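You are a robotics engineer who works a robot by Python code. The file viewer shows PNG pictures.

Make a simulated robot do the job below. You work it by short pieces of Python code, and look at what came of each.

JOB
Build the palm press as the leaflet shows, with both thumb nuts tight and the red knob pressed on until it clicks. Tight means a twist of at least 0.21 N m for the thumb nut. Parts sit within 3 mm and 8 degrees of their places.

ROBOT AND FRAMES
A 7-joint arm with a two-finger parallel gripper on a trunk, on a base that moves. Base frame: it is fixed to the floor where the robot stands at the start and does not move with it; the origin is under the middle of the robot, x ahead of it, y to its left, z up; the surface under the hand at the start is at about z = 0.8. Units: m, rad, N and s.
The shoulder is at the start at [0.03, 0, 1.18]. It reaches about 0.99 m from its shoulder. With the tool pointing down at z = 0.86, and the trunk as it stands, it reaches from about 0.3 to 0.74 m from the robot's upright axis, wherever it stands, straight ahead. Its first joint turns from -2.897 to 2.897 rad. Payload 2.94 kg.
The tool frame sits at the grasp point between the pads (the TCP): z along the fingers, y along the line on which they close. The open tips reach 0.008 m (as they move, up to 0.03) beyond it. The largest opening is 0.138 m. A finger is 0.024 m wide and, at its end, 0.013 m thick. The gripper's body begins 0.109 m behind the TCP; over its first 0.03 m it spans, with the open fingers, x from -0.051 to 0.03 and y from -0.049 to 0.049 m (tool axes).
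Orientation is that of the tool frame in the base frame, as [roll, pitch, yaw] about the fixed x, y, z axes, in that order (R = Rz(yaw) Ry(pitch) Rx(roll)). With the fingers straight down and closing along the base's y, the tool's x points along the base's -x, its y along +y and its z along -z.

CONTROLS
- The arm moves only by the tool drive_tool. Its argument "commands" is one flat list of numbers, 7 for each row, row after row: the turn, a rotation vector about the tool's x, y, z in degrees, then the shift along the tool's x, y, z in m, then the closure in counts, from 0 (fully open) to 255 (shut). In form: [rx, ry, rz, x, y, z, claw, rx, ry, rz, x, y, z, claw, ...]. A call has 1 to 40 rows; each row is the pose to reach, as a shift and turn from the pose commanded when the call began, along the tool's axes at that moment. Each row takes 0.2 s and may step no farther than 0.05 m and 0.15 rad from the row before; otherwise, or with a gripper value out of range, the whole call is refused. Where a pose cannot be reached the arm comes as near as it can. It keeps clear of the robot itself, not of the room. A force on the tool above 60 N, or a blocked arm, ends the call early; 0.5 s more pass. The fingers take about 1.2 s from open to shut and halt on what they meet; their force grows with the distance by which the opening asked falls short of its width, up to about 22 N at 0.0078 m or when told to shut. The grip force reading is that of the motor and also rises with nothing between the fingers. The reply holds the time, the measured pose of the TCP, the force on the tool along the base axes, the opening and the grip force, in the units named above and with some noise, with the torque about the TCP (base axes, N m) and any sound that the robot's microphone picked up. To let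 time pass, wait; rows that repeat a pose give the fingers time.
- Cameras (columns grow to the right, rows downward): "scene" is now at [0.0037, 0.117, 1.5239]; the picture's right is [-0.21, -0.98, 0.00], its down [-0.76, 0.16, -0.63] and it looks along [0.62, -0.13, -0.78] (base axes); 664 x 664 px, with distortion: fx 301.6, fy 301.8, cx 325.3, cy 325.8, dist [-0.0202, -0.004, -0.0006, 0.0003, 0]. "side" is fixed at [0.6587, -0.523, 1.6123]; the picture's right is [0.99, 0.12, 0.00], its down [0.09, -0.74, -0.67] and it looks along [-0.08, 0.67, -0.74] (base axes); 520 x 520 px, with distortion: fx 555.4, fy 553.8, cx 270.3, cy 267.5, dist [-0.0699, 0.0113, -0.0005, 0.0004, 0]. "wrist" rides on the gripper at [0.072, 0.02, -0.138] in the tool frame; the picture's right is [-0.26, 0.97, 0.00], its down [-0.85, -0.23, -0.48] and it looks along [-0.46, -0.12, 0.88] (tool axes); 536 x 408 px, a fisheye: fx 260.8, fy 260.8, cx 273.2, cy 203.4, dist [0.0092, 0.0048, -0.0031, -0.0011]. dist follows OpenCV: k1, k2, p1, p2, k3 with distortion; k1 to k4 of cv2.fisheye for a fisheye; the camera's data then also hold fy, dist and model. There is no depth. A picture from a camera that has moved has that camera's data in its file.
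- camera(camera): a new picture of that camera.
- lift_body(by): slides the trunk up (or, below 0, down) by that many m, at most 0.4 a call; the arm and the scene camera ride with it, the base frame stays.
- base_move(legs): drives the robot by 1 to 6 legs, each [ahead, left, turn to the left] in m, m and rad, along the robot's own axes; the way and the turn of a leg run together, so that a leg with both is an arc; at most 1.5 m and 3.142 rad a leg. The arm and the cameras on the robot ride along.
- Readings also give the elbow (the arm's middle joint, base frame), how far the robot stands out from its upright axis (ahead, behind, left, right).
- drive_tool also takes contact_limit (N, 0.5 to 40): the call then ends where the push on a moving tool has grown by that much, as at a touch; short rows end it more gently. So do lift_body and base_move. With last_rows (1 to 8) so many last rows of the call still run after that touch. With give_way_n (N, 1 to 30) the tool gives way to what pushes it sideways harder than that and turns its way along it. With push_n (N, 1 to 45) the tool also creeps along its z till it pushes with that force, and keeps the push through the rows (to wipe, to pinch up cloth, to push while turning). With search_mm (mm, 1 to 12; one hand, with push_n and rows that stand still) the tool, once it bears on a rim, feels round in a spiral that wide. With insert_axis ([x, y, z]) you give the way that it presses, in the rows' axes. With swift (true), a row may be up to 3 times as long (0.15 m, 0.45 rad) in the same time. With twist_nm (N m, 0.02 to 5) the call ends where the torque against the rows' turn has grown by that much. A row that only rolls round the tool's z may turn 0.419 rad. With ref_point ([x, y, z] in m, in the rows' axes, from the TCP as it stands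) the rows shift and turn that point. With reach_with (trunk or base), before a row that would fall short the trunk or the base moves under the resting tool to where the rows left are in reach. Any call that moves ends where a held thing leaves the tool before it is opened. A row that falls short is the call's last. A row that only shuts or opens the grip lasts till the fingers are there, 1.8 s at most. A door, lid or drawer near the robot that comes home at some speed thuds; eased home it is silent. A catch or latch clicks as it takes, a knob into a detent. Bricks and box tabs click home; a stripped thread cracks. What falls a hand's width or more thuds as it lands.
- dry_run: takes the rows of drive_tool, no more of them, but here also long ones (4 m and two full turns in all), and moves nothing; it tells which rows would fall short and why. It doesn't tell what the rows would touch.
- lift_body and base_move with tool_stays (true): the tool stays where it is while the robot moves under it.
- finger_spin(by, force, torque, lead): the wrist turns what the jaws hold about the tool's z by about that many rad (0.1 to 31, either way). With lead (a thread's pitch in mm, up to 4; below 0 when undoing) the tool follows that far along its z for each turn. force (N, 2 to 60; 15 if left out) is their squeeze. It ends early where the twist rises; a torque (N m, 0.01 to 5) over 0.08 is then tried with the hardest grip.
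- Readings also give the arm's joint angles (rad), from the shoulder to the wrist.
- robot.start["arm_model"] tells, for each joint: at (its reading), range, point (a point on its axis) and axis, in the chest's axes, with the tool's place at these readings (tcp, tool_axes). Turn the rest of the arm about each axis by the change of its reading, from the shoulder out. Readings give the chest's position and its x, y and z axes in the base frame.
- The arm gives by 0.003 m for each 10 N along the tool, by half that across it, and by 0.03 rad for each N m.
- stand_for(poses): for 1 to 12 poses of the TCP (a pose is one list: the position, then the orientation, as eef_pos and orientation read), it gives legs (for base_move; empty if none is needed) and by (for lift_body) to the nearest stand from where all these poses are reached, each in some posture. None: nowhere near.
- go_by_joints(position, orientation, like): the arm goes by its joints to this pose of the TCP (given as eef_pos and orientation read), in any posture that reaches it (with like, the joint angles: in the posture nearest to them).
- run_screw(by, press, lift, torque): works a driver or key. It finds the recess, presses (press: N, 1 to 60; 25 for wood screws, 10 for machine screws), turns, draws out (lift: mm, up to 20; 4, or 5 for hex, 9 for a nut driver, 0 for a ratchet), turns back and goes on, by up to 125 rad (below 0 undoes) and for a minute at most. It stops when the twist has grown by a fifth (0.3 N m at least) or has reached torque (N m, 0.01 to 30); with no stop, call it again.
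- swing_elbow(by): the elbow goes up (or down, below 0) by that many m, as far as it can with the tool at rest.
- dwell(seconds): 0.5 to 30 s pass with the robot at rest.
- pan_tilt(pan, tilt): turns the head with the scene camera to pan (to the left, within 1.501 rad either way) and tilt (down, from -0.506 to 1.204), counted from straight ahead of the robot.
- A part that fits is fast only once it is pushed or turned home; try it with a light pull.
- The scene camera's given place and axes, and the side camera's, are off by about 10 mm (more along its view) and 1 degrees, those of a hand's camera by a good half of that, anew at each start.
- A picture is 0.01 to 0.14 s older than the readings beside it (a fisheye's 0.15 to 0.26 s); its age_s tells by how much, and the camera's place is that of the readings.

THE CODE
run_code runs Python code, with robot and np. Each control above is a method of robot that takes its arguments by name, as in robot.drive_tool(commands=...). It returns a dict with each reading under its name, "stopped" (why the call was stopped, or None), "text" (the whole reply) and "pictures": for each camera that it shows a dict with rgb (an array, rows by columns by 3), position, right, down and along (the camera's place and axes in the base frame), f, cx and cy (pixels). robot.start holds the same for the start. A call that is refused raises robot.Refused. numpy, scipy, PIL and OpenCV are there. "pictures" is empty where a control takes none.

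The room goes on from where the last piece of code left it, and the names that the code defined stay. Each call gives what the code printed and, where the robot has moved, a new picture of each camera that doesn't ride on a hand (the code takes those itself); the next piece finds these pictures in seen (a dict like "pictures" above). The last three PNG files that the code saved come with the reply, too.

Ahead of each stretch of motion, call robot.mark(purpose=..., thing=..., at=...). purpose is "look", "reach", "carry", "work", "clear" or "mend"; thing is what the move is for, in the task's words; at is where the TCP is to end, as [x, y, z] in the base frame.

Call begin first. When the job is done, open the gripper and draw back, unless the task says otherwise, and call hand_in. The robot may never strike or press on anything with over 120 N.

Request:
begin()

```text
The code runs in /workdir/runs/start0.
time_s: 0.0
eef_pos: [0.4051, 0.1505, 1.1069]
orientation: [-3.141, 0.0, -3.141]
wrist_force: [-0.4, 0.5, -0.3]
moment: [-0.03, 0.0, -0.03]
grip_width: 0.1379
finger_force: 0.1
joint angles: [-0.421, 0.148, -0.042, 1.965, 0.007, 1.028, 0.377]
elbow: [0.1108, 0.0326, 1.5291]
trunk travel left (down, up): [-0.4, 0.054]
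robot x, y, heading: [-0.0006, -0.0014, 0.004]
stands out: [0.456, 0.283, 0.283, 0.283]
chest position: [-0.0009, 0.0002, 1.1782]
chest axes: [[1.0, 0.0, 0.0], [0.0, 1.0, 0.0], [0.0, 0.0, 1.0]]
head pan, tilt: [-0.213, 0.89]
at 0 s; pictures: scene, side
```

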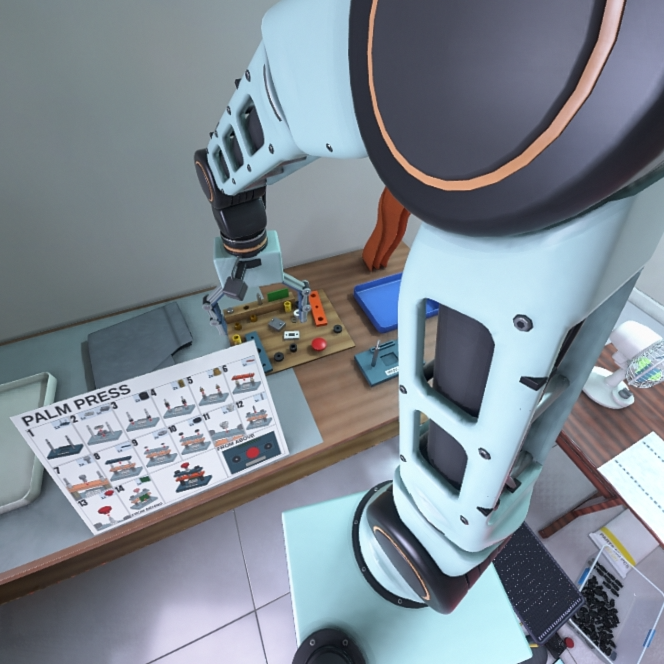

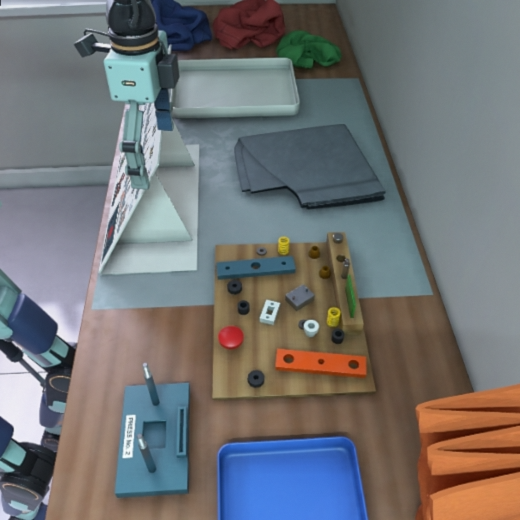

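```python
import cv2, json
from PIL import Image
print(robot.start.keys())
for k,v in robot.start.items():
    if k not in('pictures',): print(k, v)
for n,p in robot.start['pictures'].items():
    print(n,{k:v for k,v in p.items() if k!='rgb'})
def crop(rgb,box,scale,name):
    x0,y0,x1,y1=box
    im=Image.fromarray(rgb).crop(box).resize((int((x1-x0)*scale),int((y1-y0)*scale)),Image.LANCZOS)
    im.save(name)
P=robot.start['pictures']
crop(P['scene']['rgb'],(0,330,310,545),4.5,'a.png')
crop(P['side']['rgb'],(100,215,390,510),4,'b.png')
w=robot.camera(camera='wrist')
print(w.keys())
W=w['pictures']['wrist']
print({k:v for k,v in W.items() if k!='rgb'})
crop(W['rgb'],(0,0,536,408),2,'c.png')
```

```text
dict_keys(['stopped', 'text', 'time_s', 'eef_pos', 'orientation', 'wrist_force', 'moment', 'grip_width', 'finger_force', 'joint angles', 'elbow', 'trunk travel left (down, up)', 'robot x, y, heading', 'stands out', 'chest position', 'chest axes', 'head pan, tilt', 'pictures', 'arm_model'])
stopped None
text time_s: 0.0
eef_pos: [0.4051, 0.1505, 1.1069]
orientation: [-3.141, 0.0, -3.141]
wrist_force: [-0.4, 0.5, -0.3]
moment: [-0.03, 0.0, -0.03]
grip_width: 0.1379
finger_force: 0.1
joint angles: [-0.421, 0.148, -0.042, 1.965, 0.007, 1.028, 0.377]
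elbow: [0.1108, 0.0326, 1.5291]
trunk travel left (down, up): [-0.4, 0.054]
robot x, y, heading: [-0.0006, -0.0014, 0.004]
stands out: [0.456, 0.283, 0.283, 0.283]
chest position: [-0.0009, 0.0002, 1.1782]
chest axes: [[1.0, 0.0, 0.0], [0.0, 1.0, 0.0], [0.0, 0.0, 1.0]]
head pan, tilt: [-0.213, 0.89]
time_s 0.0
eef_pos [0.4051, 0.1505, 1.1069]
orientation [-3.141, 0.0, -3.141]
wrist_force [-0.4, 0.5, -0.3]
moment [-0.03, 0.0, -0.03]
grip_width 0.1379
finger_force 0.1
joint angles [-0.421, 0.148, -0.042, 1.965, 0.007, 1.028, 0.377]
elbow [0.1108, 0.0326, 1.5291]
trunk travel left (down, up) [-0.4, 0.054]
robot x, y, heading [-0.0006, -0.0014, 0.004]
stands out [0.456, 0.283, 0.283, 0.283]
chest position [-0.0009, 0.0002, 1.1782]
chest axes [[1.0, 0.0, 0.0], [0.0, 1.0, 0.0], [0.0, 0.0, 1.0]]
head pan, tilt [-0.213, 0.89]
arm_model {'at': [-0.42132, 0.14835, -0.04136, 1.96454, 0.00698, 1.02835, 0.37647], 'range': [[-2.86234, 2.86234], [-1.46608, 2.05949], [-2.56563, 2.56563], [0.03491, 2.56563], [-2.86234, 2.86234], [-2.00713, 2.00713], [-3.00197, 3.00197]], 'point': [[0.03, 0.0, -0.14], [0.03, 0.0, 0.0], [0.0446, 0.0065, 0.1068], [0.11, 0.0343, 0.351], [0.2155, 0.0763, 0.3225], [0.4051, 0.1513, 0.1998], [0.4052, 0.1513, 0.1298]], 'axis': [[0.0, 0.0, -1.0], [-0.409, 0.9126, 0.0], [0.1349, 0.0604, 0.989], [-0.3713, 0.9285, -0.0061], [0.7966, 0.3152, -0.5158], [-0.368, 0.9298, -0.0001], [0.0005, 0.0001, -1.0]], 'slides': [False, False, False, False, False, False, False], 'tcp': [0.4053, 0.1513, -0.0722], 'tool_axes': [[-1.0, -0.0004, -0.0005], [-0.0004, 1.0, 0.0001], [0.0005, 0.0001, -1.0]]}
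scene {'position': array([0.0037, 0.117 , 1.5239]), 'right': array([-0.2107, -0.9775,  0.    ]), 'down': array([-0.7593,  0.1637, -0.6299]), 'along': array([ 0.6157, -0.1327, -0.7767]), 'f': 301.6, 'cx': 325.3, 'cy': 325.8, 'fy': 301.8, 'dist': array([-0.0202, -0.004 , -0.0006,  0.0003,  0.    ]), 'model': 'radial', 'age_s': 0.093}
wrist {'position': array([0.3315, 0.172 , 1.2452]), 'right': array([2.609e-01, 9.654e-01, 6.000e-04]), 'down': array([ 0.8485, -0.2296,  0.4768]), 'along': array([ 0.4604, -0.1239, -0.8791]), 'f': 260.8, 'cx': 273.2, 'cy': 203.4, 'fy': 260.8, 'dist': array([ 0.0092,  0.0048, -0.0031, -0.0011]), 'model': 'fisheye', 'age_s': 0.155}
side {'position': array([ 0.6587, -0.523 ,  1.6123]), 'right': array([0.9924, 0.1228, 0.    ]), 'down': array([ 0.0911, -0.7363, -0.6705]), 'along': array([-0.0823,  0.6654, -0.7419]), 'f': 555.4, 'cx': 270.3, 'cy': 267.5, 'fy': 553.8, 'dist': array([-0.0699,  0.0113, -0.0005,  0.0004,  0.    ]), 'model': 'radial', 'age_s': 0.076}
dict_keys(['stopped', 'text', 'taken', 'pictures'])
{'position': array([0.3315, 0.172 , 1.2452]), 'right': array([2.609e-01, 9.654e-01, 6.000e-04]), 'down': array([ 0.8485, -0.2296,  0.4768]), 'along': array([ 0.4604, -0.1239, -0.8791]), 'f': 260.8, 'cx': 273.2, 'cy': 203.4, 'fy': 260.8, 'dist': array([ 0.0092,  0.0048, -0.0031, -0.0011]), 'model': 'fisheye', 'age_s': 0.155}
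at 0 s; pictures: a.png, b.png, c.png
```

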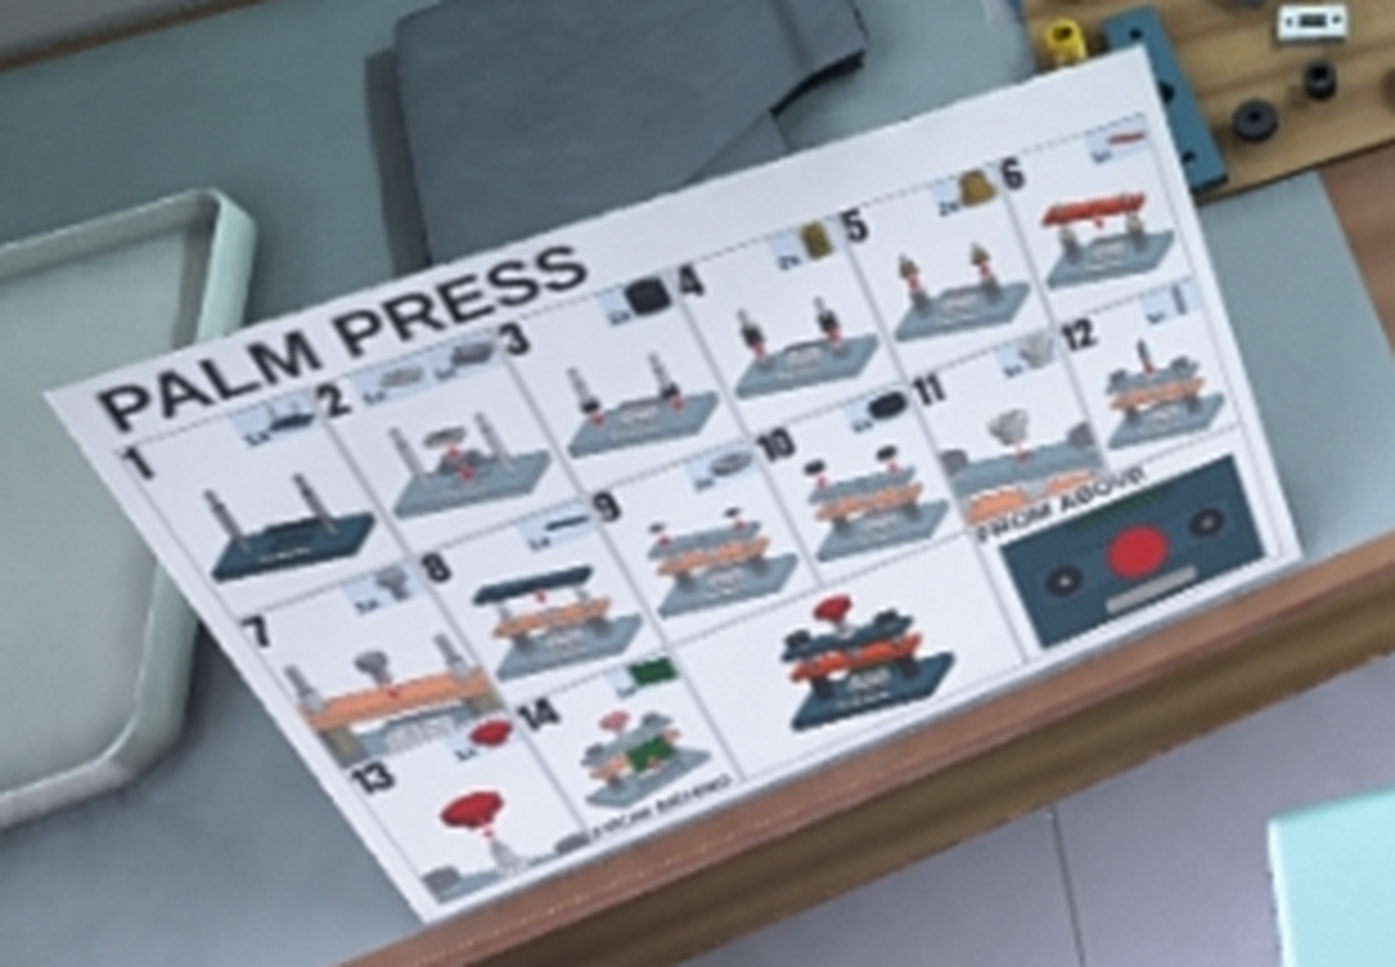

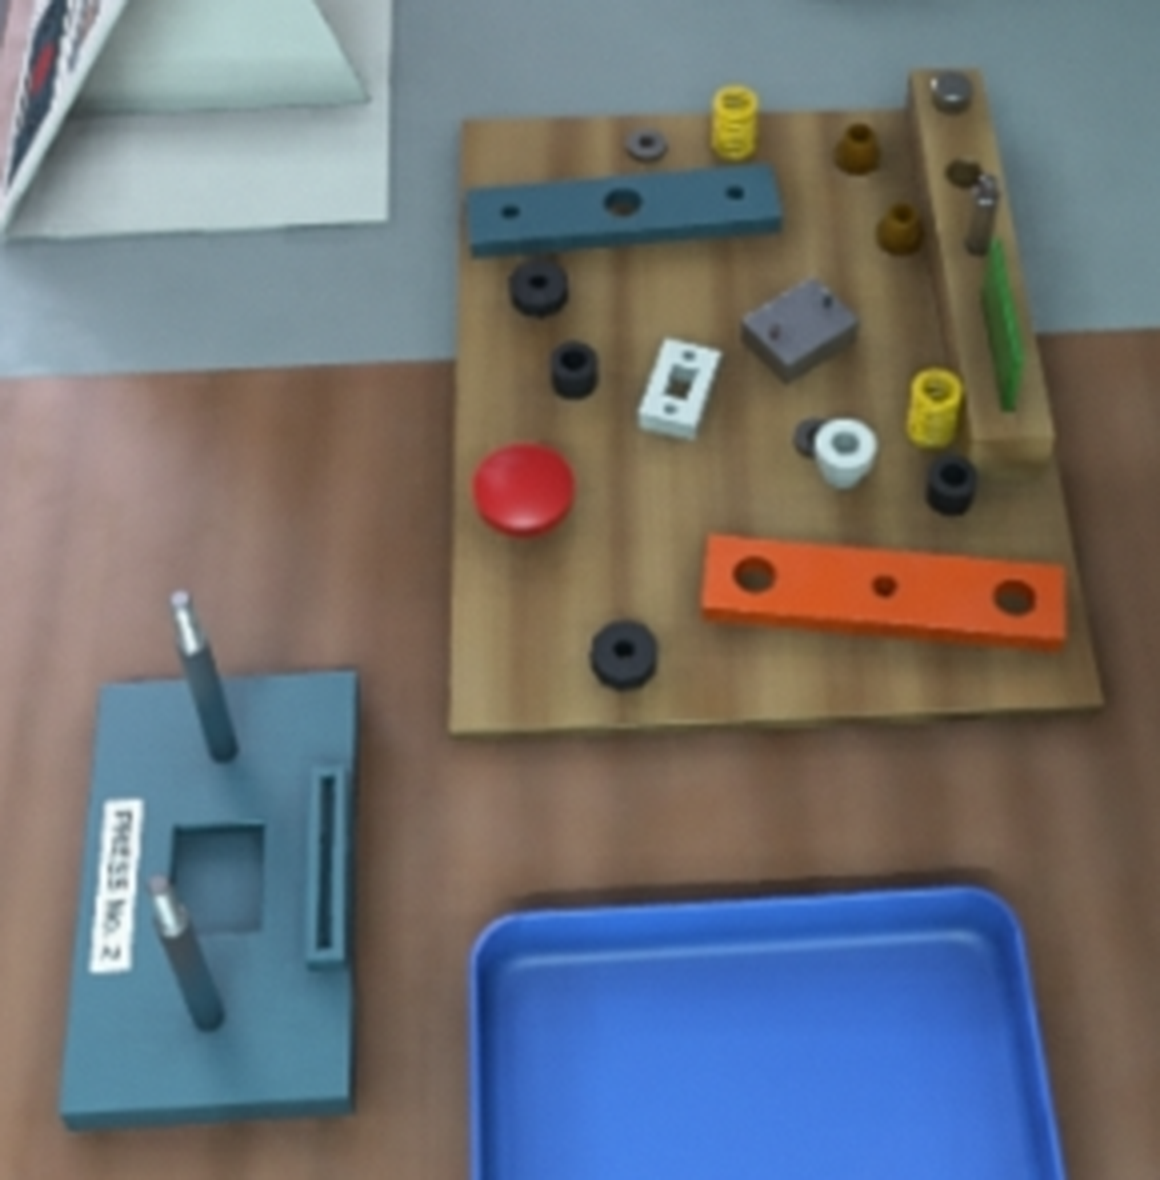

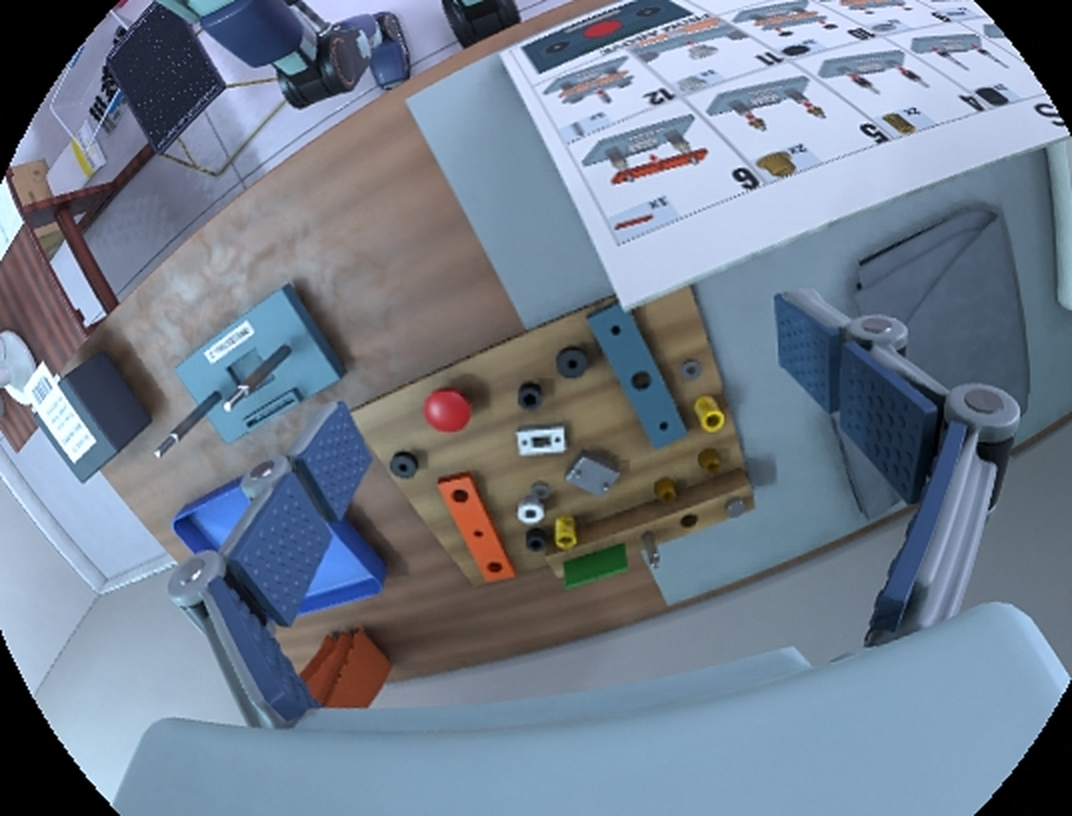

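```python
from scipy.spatial.transform import Rotation as Rot
def camR(c): 
    R=np.array([c['right'],c['down'],c['along']],float).T
    u,s,vt=np.linalg.svd(R); return u@vt
def K(c): return np.array([[c['f'],0,c['cx']],[0,c.get('fy',c['f']),c['cy']],[0,0,1.]])
def proj(c,P):
    P=np.atleast_2d(np.array(P,float)); X=(P-np.array(c['position']))@camR(c)
    if c['model']=='fisheye':
        r=np.hypot(X[:,0],X[:,1]); th=np.arctan2(r,X[:,2]); k=c['dist']
        td=th*(1+k[0]*th**2+k[1]*th**4+k[2]*th**6+k[3]*th**8)
        s=td/np.maximum(r,1e-12)
        return np.c_[c['f']*X[:,0]*s+c['cx'],c['fy']*X[:,1]*s+c['cy']]
    x=X[:,0]/X[:,2]; y=X[:,1]/X[:,2]; k1,k2,p1,p2,k3=c['dist']; r2=x*x+y*y
    s=1+k1*r2+k2*r2**2+k3*r2**3
    xd=x*s+2*p1*x*y+p2*(r2+2*x*x); yd=y*s+p1*(r2+2*y*y)+2*p2*x*y
    return np.c_[c['f']*xd+c['cx'],c['fy']*yd+c['cy']]
def ray(c,uv):
    uv=np.atleast_2d(np.array(uv,float))
    if c['model']=='fisheye':
        x=(uv[:,0]-c['cx'])/c['f']; y=(uv[:,1]-c['cy'])/c['fy']; td=np.hypot(x,y); th=td.copy(); k=c['dist']
        for i in range(20):
            th=td/(1+k[0]*th**2+k[1]*th**4+k[2]*th**6+k[3]*th**8)
        s=np.sin(th)/np.maximum(td,1e-12)
        d=np.c_[x*s,y*s,np.cos(th)]
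    else:
        n=cv2.undistortPointsIter(uv.reshape(-1,1,2),K(c),np.array(c['dist']),None,None,(3,100,1e-10)).reshape(-1,2)
        d=np.c_[n,np.ones(len(n))]; d/=np.linalg.norm(d,axis=1)[:,None]
    return d@camR(c).T
def back(c,uv,z):
    d=ray(c,uv); o=np.array(c['position']); t=(z-o[2])/d[:,2]
    return o+d*t[:,None]
def tri(obs):
    A=np.zeros((3,3));b=np.zeros(3)
    L=[]
    for c,uv in obs:
        d=ray(c,uv)[0];M=np.eye(3)-np.outer(d,d);A+=M;b+=M@c['position'];L.append((M,c['position']))
    p=np.linalg.solve(A,b)
    return p,[float(np.linalg.norm(M@(p-o))) for M,o in L]
def snap(cam,n=6):
    ims=[];
    for i in range(n):
        c=robot.camera(camera=cam)['pictures'][cam]; ims.append(c['rgb'].astype(np.float32))
    c=dict(c); c['rgb']=np.clip(np.mean(ims,0)+.5,0,255).astype(np.uint8); c['sd']=float(np.std(ims,0).mean())
    return c
import time
t=time.time()
S0=snap('scene',12); D0=snap('side',12); W0=snap('wrist',12)
print(time.time()-t,S0['sd'],D0['sd'],W0['sd'])
# rectify leaflet
cor=np.array([[45,392],[1145,45],[1302,557],[428,920]])/4.5+[0,330]-0.5
for z in (0.8,):
    print(back(S0,cor[2:],z))
n=cv2.undistortPoints(cor.reshape(-1,1,2),K(S0),S0['dist']).reshape(-1,2)
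Wd,Hd=1800,1250
H=cv2.getPerspectiveTransform(np.float32([[0,0],[Wd,0],[Wd,Hd],[0,Hd]]),n.astype(np.float32))
u,v=np.meshgrid(np.arange(Wd),np.arange(Hd)); q=np.c_[u.ravel(),v.ravel(),np.ones(u.size)]@H.T
q=q/q[:,2:]; Pw=q@camR(S0).T+S0['position']; m=proj(S0,Pw).astype(np.float32)
im=cv2.remap(S0['rgb'],m[:,0].reshape(u.shape),m[:,1].reshape(u.shape),cv2.INTER_LANCZOS4)
Image.fromarray(im).save('a.png')
Image.fromarray(W0['rgb']).crop((240,0,536,165)).rotate(180).resize((296*5,165*5),Image.LANCZOS).save('b.png')
crop(W0['rgb'],(165,130,395,305),6,'c.png')
```

```text
20.416427612304688 0.7143521308898926 0.7167378664016724 4.069655418395996
[[0.22489274 0.15553342 0.8       ]
 [0.14669469 0.5628332  0.8       ]]
at 0 s; pictures: a.png, b.png, c.png
```

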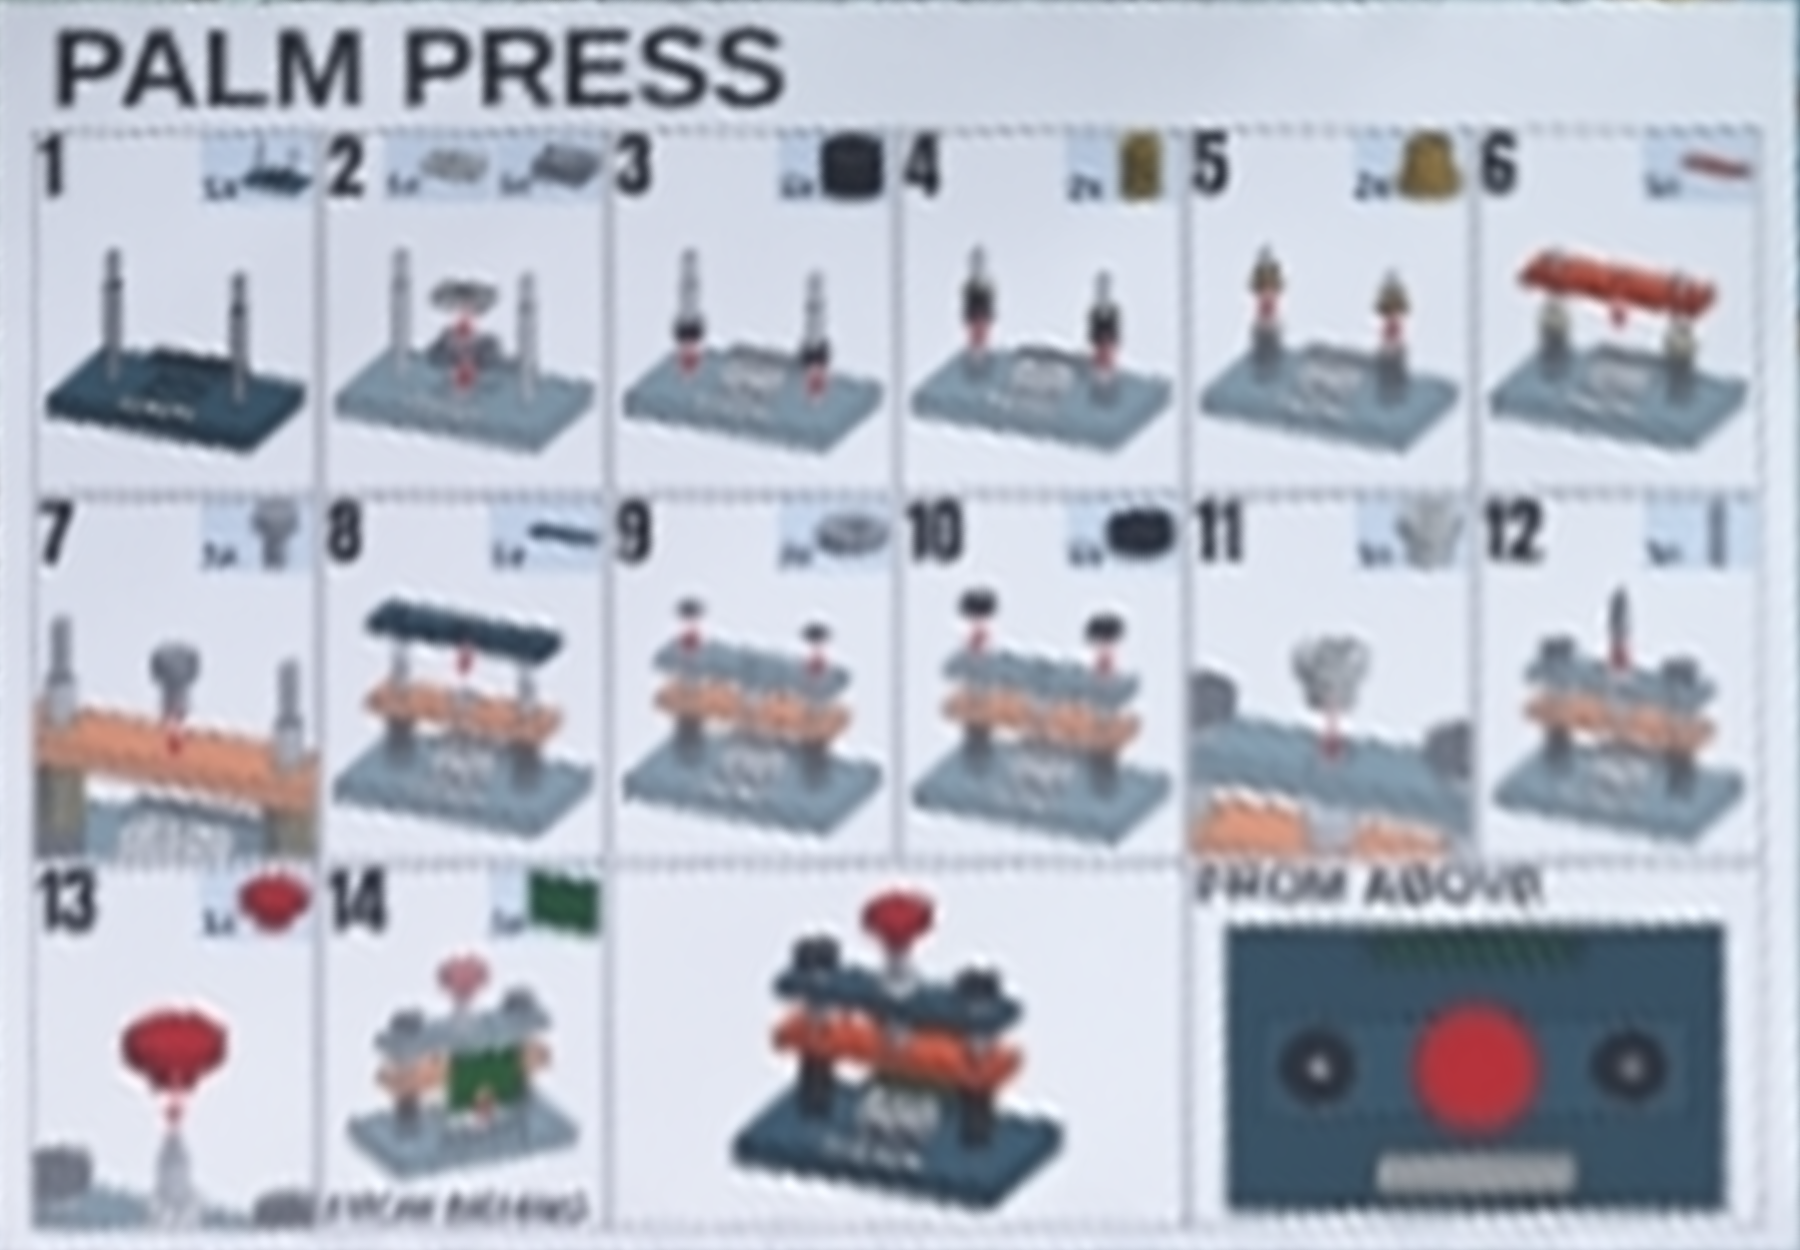

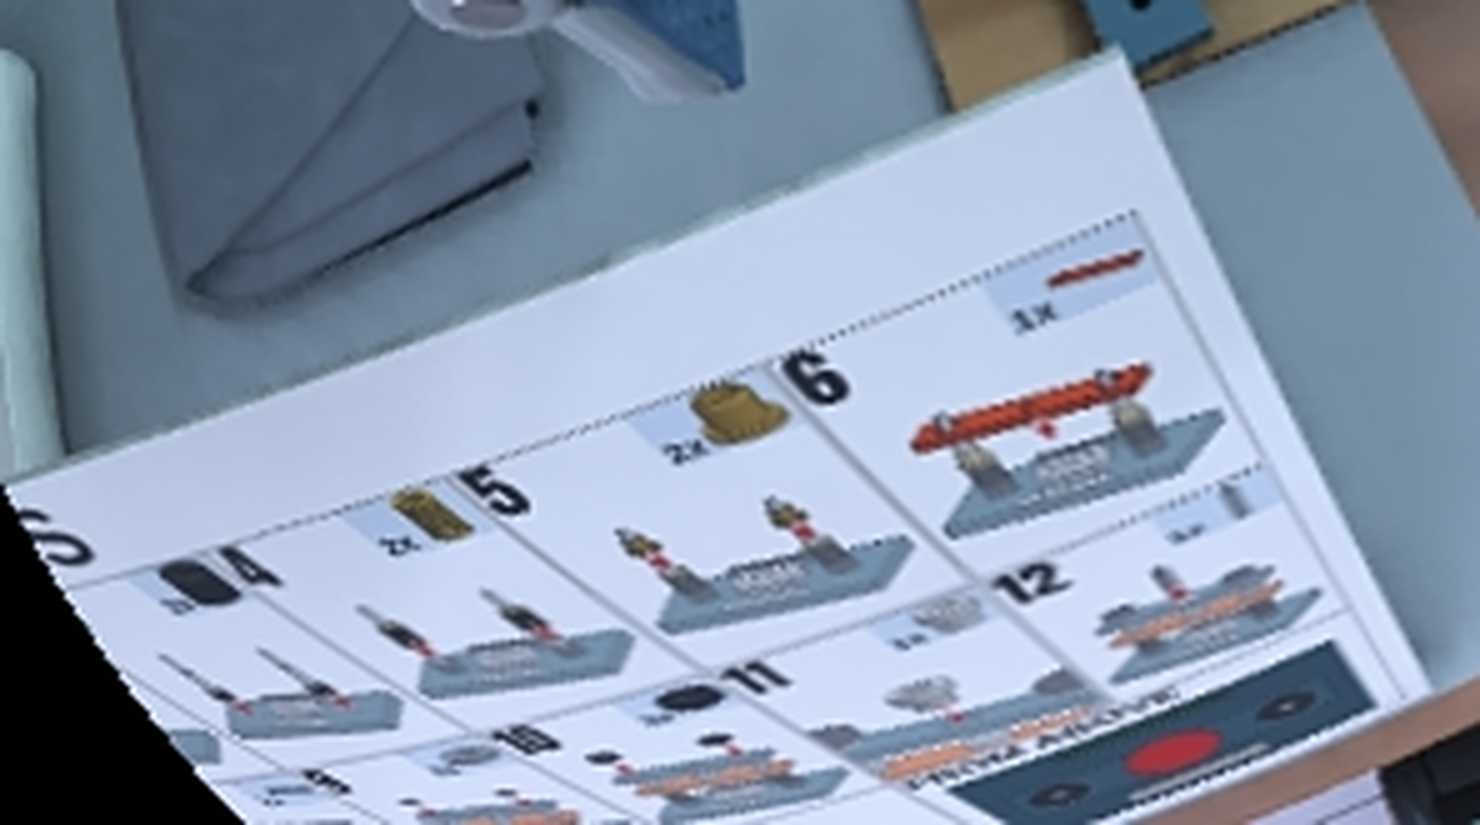

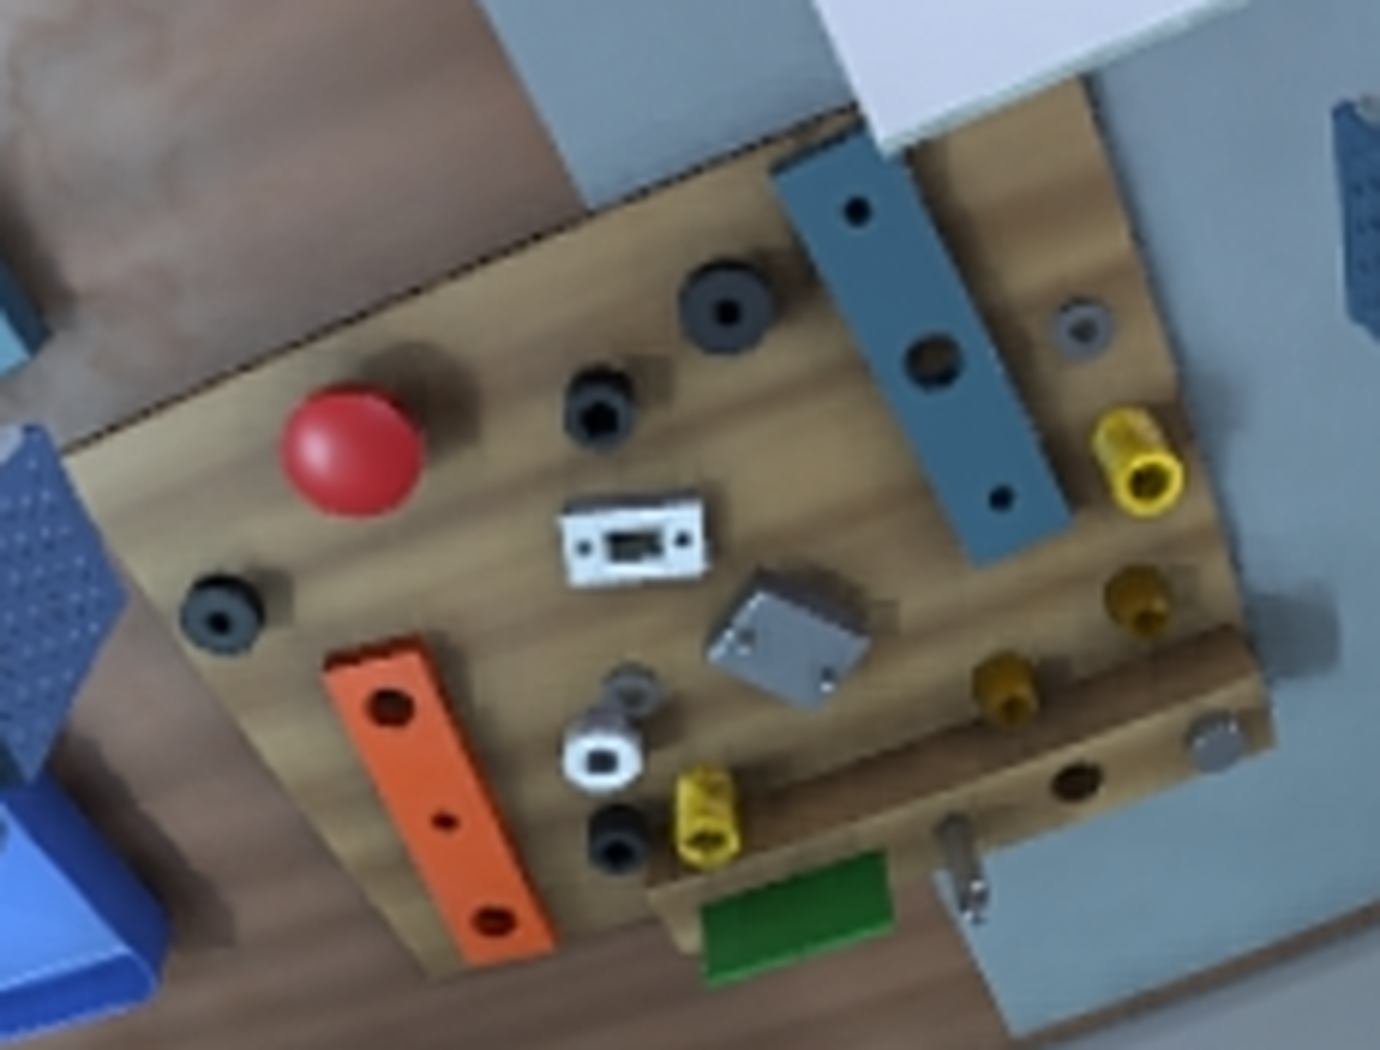

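```python
def sd(p): return (100+p[0]/4-.5,215+p[1]/4-.5)
def wd(p): return (165+p[0]/6-.5,130+p[1]/6-.5)
F={'or1':((754,574),(391,706)),'or2':((884,586),(445,821)),'or3':((1014,597),(493,920)),
'bl1':((510,211),(856,210)),'bl2':((622,201),(933,361)),'bl3':((735,192),(1001,497)),
'nutA':((538,282),(727,311)),'nutB':((624,649),(218,622)),'c1':((450,730),(63,455)),'c2':((1103,703),(430,978)),'c3':((462,120),(1080,75)),
'spA':((574,360),(599,417)),'spB':((953,473),(618,850)),'white':((846,443),(602,761)),'wh1':((670,409),(584,548)),'wh2':((689,355),(683,539)),
'washA':((646,142),(1083,329)),'sprA':((735,98),(1148,481)),'sprB':((937,383),(708,838)),'brA':((860,133),(1150,617)),'brB':((902,213),(1013,706)),
'punch':((951,88),(1217,745)),'hole':((963,173),(1077,782)),'rod':((987,182),(974,910)),'g1':((998,242),(893,920)),'g2':((1021,372),(706,984)),
'die1':((787,363),(708,654)),'die2':((857,320),(815,709)),'die3':((812,280),(868,641)),'die4':((742,322),(760,586))}
for k,(a,b) in F.items():
    p,e=tri([(D0,sd(a)),(W0,wd(b))]); print(k,np.round(p,4),np.round(e,4))
crop(S0['rgb'],(215,270,425,400),7,'a.png')
crop(W0['rgb'],(60,130,190,245),9,'b.png')
crop(D0['rgb'],(205,225,385,405),7,'c.png')
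```

```text
or1 [ 0.6289 -0.0062  0.8157] [0.0047 0.0047]
or2 [ 0.6838 -0.0056  0.8165] [0.005 0.005]
or3 [ 0.7379 -0.0048  0.8169] [0.0046 0.0046]
bl1 [0.4914 0.1859 0.8167] [0.0059 0.0059]
bl2 [0.5443 0.1984 0.8182] [0.0061 0.0061]
bl3 [0.5976 0.2113 0.8183] [0.0059 0.0059]
nutA [0.5126 0.1419 0.8177] [0.0058 0.0058]
nutB [ 0.5796 -0.0512  0.8179] [0.0042 0.0042]
c1 [ 0.5128 -0.0877  0.7997] [0.0043 0.0043]
c2 [ 0.776  -0.0457  0.8065] [0.0038 0.0038]
c3 [0.4608 0.2531 0.815 ] [0.0136 0.0136]
spA [0.5365 0.096  0.8193] [0.0052 0.0052]
spB [0.7096 0.0534 0.821 ] [0.0049 0.0049]
white [0.6625 0.0607 0.8256] [0.0054 0.0054]
wh1 [0.583  0.0773 0.8151] [0.0055 0.0055]
wh2 [0.5877 0.109  0.8155] [0.0056 0.0056]
washA [0.5493 0.2469 0.8108] [0.0062 0.0062]
sprA [0.592  0.2556 0.8386] [0.0056 0.0056]
sprB [0.6991 0.0899 0.8362] [0.0044 0.0044]
brA [0.6549 0.254  0.824 ] [0.0059 0.0059]
brB [0.6788 0.2027 0.8239] [0.0059 0.0059]
punch [0.6972 0.2679 0.8478] [0.0063 0.0063]
hole [0.706  0.2189 0.8393] [0.0063 0.0063]
rod [0.7143 0.1746 0.8808] [0.0057 0.0057]
g1 [0.7211 0.1472 0.871 ] [0.0056 0.0056]
g2 [0.7345 0.0773 0.8693] [0.0073 0.0073]
die1 [0.6322 0.1066 0.8194] [0.005 0.005]
die2 [0.6625 0.1359 0.8209] [0.0061 0.0061]
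die3 [0.6399 0.1588 0.8197] [0.0063 0.0063]
die4 [0.6098 0.1291 0.8188] [0.0056 0.0056]
at 0 s; pictures: a.png, b.png, c.png
```

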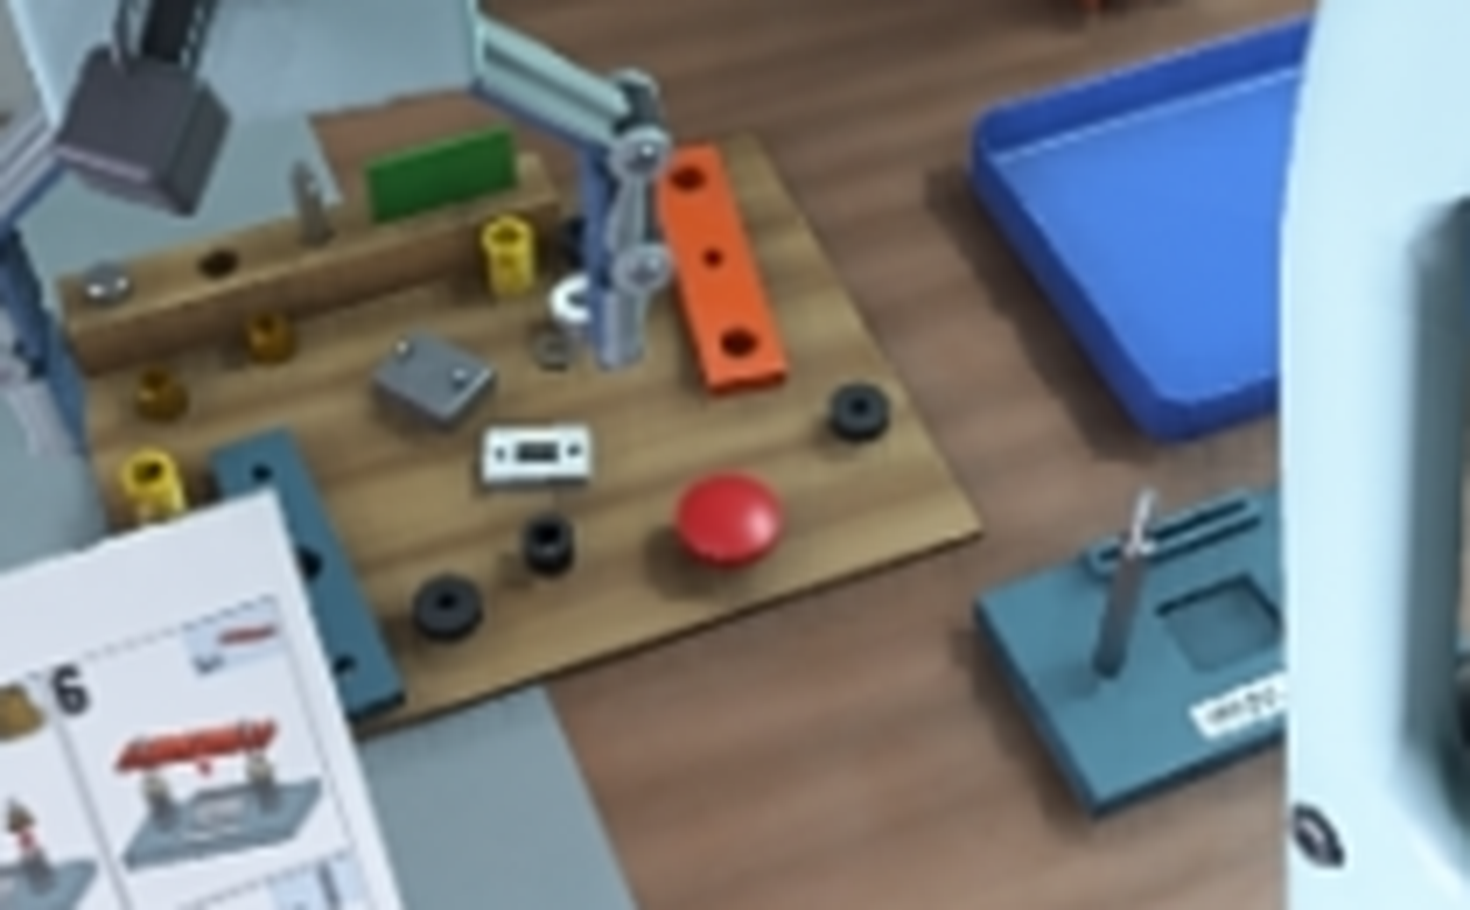

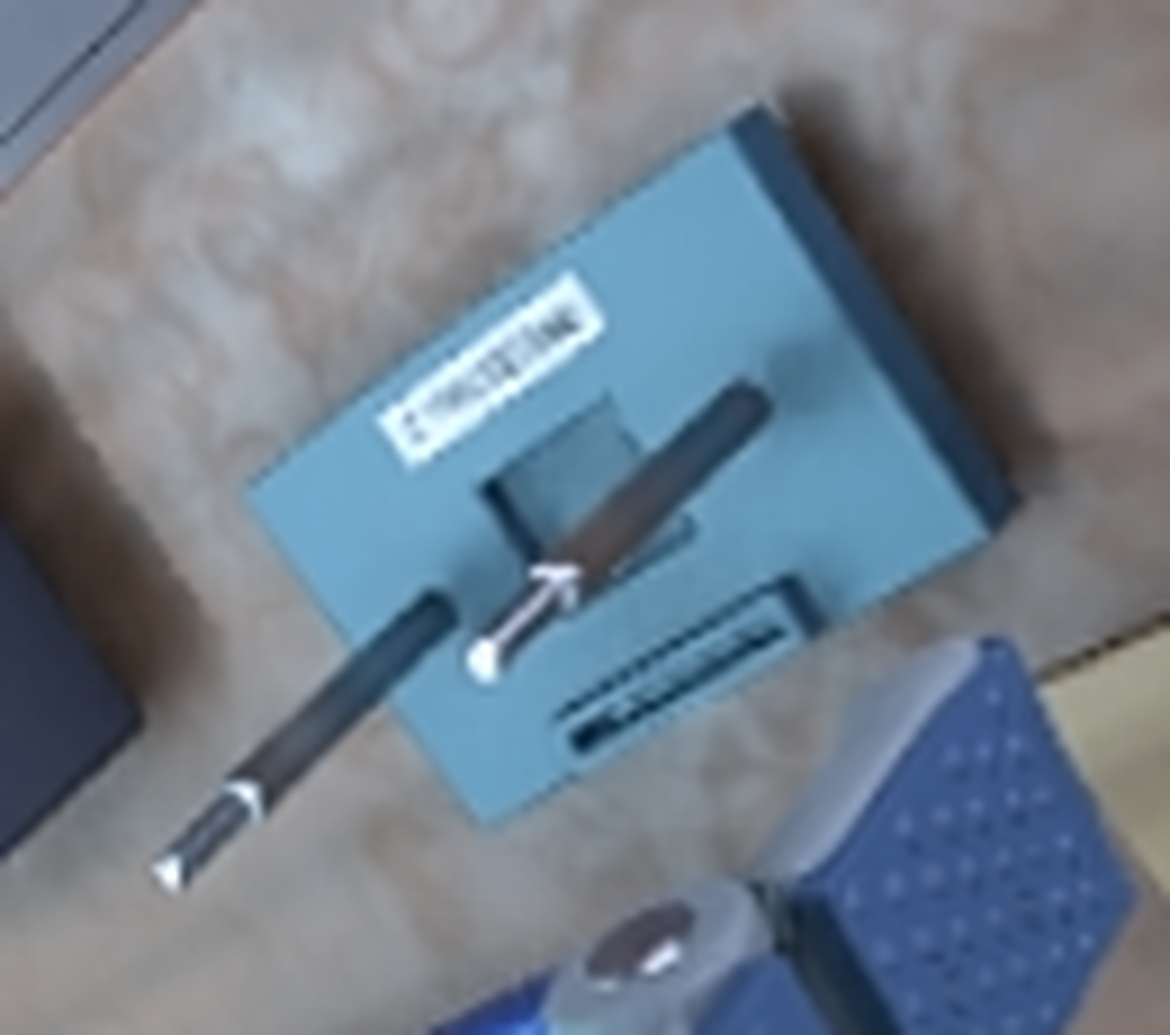

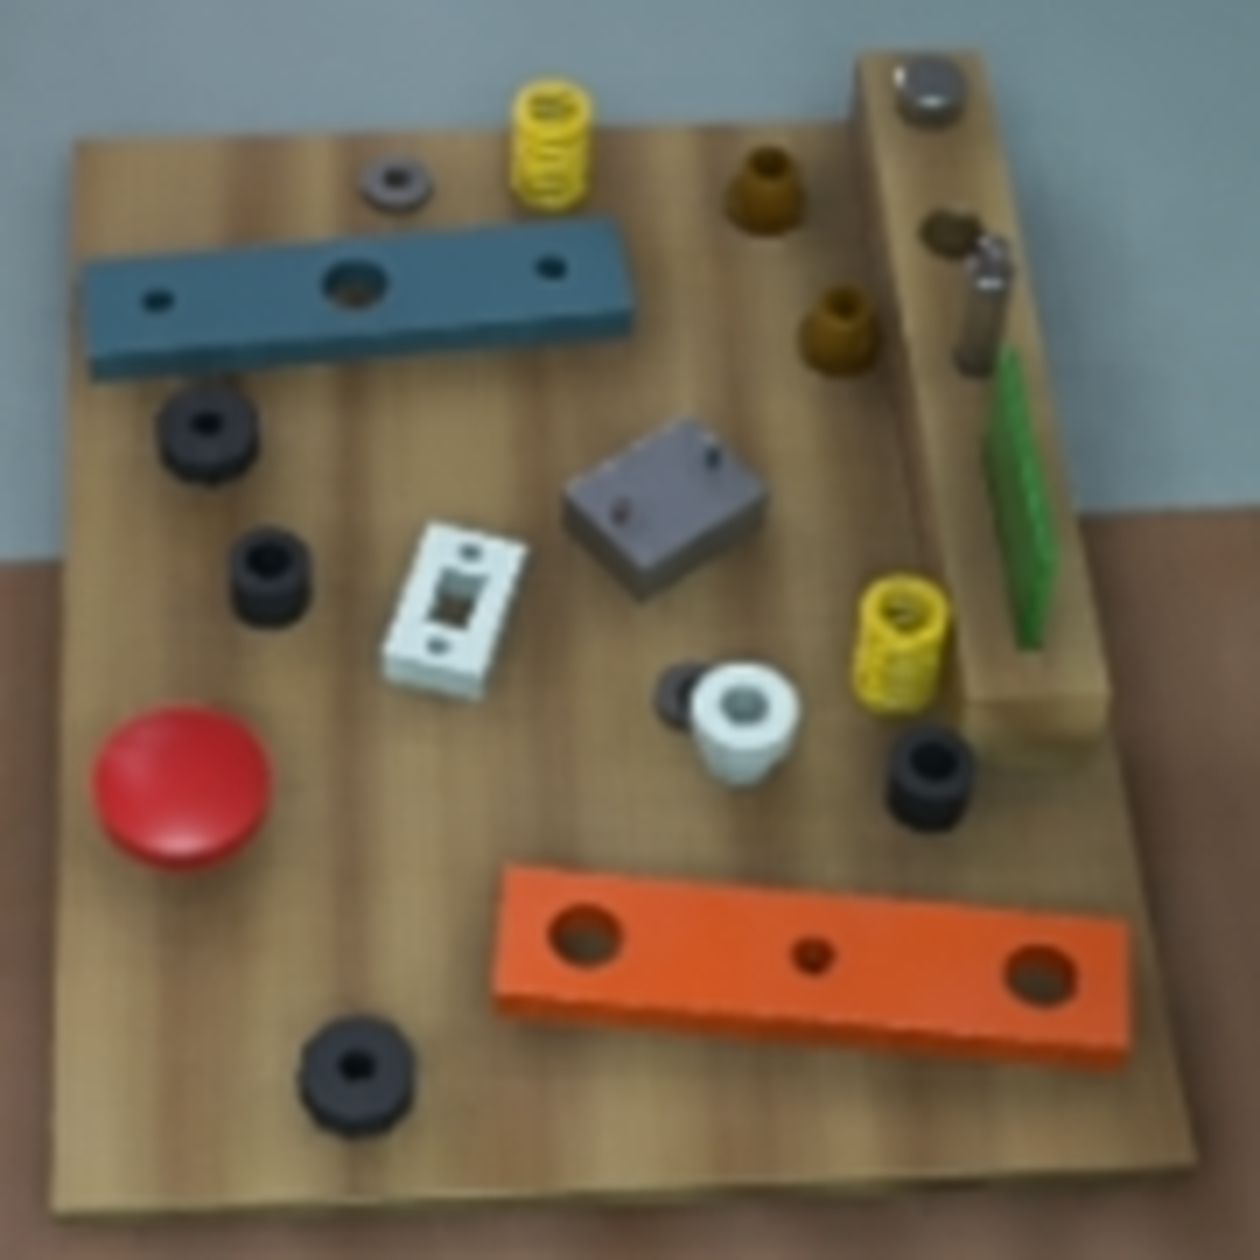

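```python
print('edge',np.round(back(D0,[(46,519),(92,300),(125,100)],0.8),3))
print('edge scene',np.round(back(S0,[(0,582),(200,497),(398,418)],0.8),3))
# leaflet top corner
print(tri([(S0,(1145/4.5,330+45/4.5)),(W0,(626/2,309/2))]))
def wb(p): return (60+p[0]/9-.5,130+p[1]/9-.5)
for k,a,b in [('post1',(180,598),(484,661)),('post2',(160,885),(169,875)),('b1',(102,686),(726,130)),('b2',(357,671),(993,533)),('b3',(354,1098),(485,828)),('b4',(63,1113),(245,490)),
              ('p1',(175,826),(609,396)),('p2',(265,823),(697,535))]:
    p,e=tri([(D0,sd(a)),(W0,wb(b))]); print(k,np.round(p,4),np.round(e,4))
def pose(p,yaw): return list(p)+[np.pi,0,np.pi+yaw]
ps=[pose((0.70,0.268,0.845),0.2),pose((0.73,0.11,0.86),0.2),pose((0.714,0.175,0.95),0.2),pose((0.43,-0.18,0.83),0.2),pose((0.43,-0.24,0.98),0.2)]
r=robot.stand_for(poses=ps); print(r['text'])
crop(W0['rgb'],(30,0,300,110),5,'a.png')
crop(D0['rgb'],(0,240,200,520),4,'b.png')
crop(S0['rgb'],(200,400,664,664),3,'c.png')
```

```text
edge [[ 0.311 -0.314  0.8  ]
 [ 0.245  0.082  0.8  ]
 [ 0.095  0.775  0.8  ]]
edge scene [[ 0.094  0.73   0.8  ]
 [ 0.174  0.354  0.8  ]
 [ 0.251 -0.121  0.8  ]]
(array([0.42137503, 0.18863501, 0.98856243]), [0.001943770284953754, 0.0019437702849537694])
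post1 [ 0.4284 -0.1173  0.928 ] [0.0028 0.0028]
post2 [ 0.4503 -0.2268  0.9284] [0.0014 0.0014]
b1 [ 0.3698 -0.0948  0.8135] [0.0036 0.0036]
b2 [ 0.4716 -0.0739  0.8136] [0.0033 0.0033]
b3 [ 0.5069 -0.248   0.8141] [0.0015 0.0015]
b4 [ 0.4043 -0.2674  0.8134] [0.0016 0.0016]
p1 [ 0.4153 -0.1513  0.8126] [0.0028 0.0028]
p2 [ 0.4511 -0.1454  0.8137] [0.0038 0.0038]
legs: [[0.075, 0.0, 0.0]]
by: 0.0
at 0 s; pictures: scene, side, a.png, b.png, c.png
```

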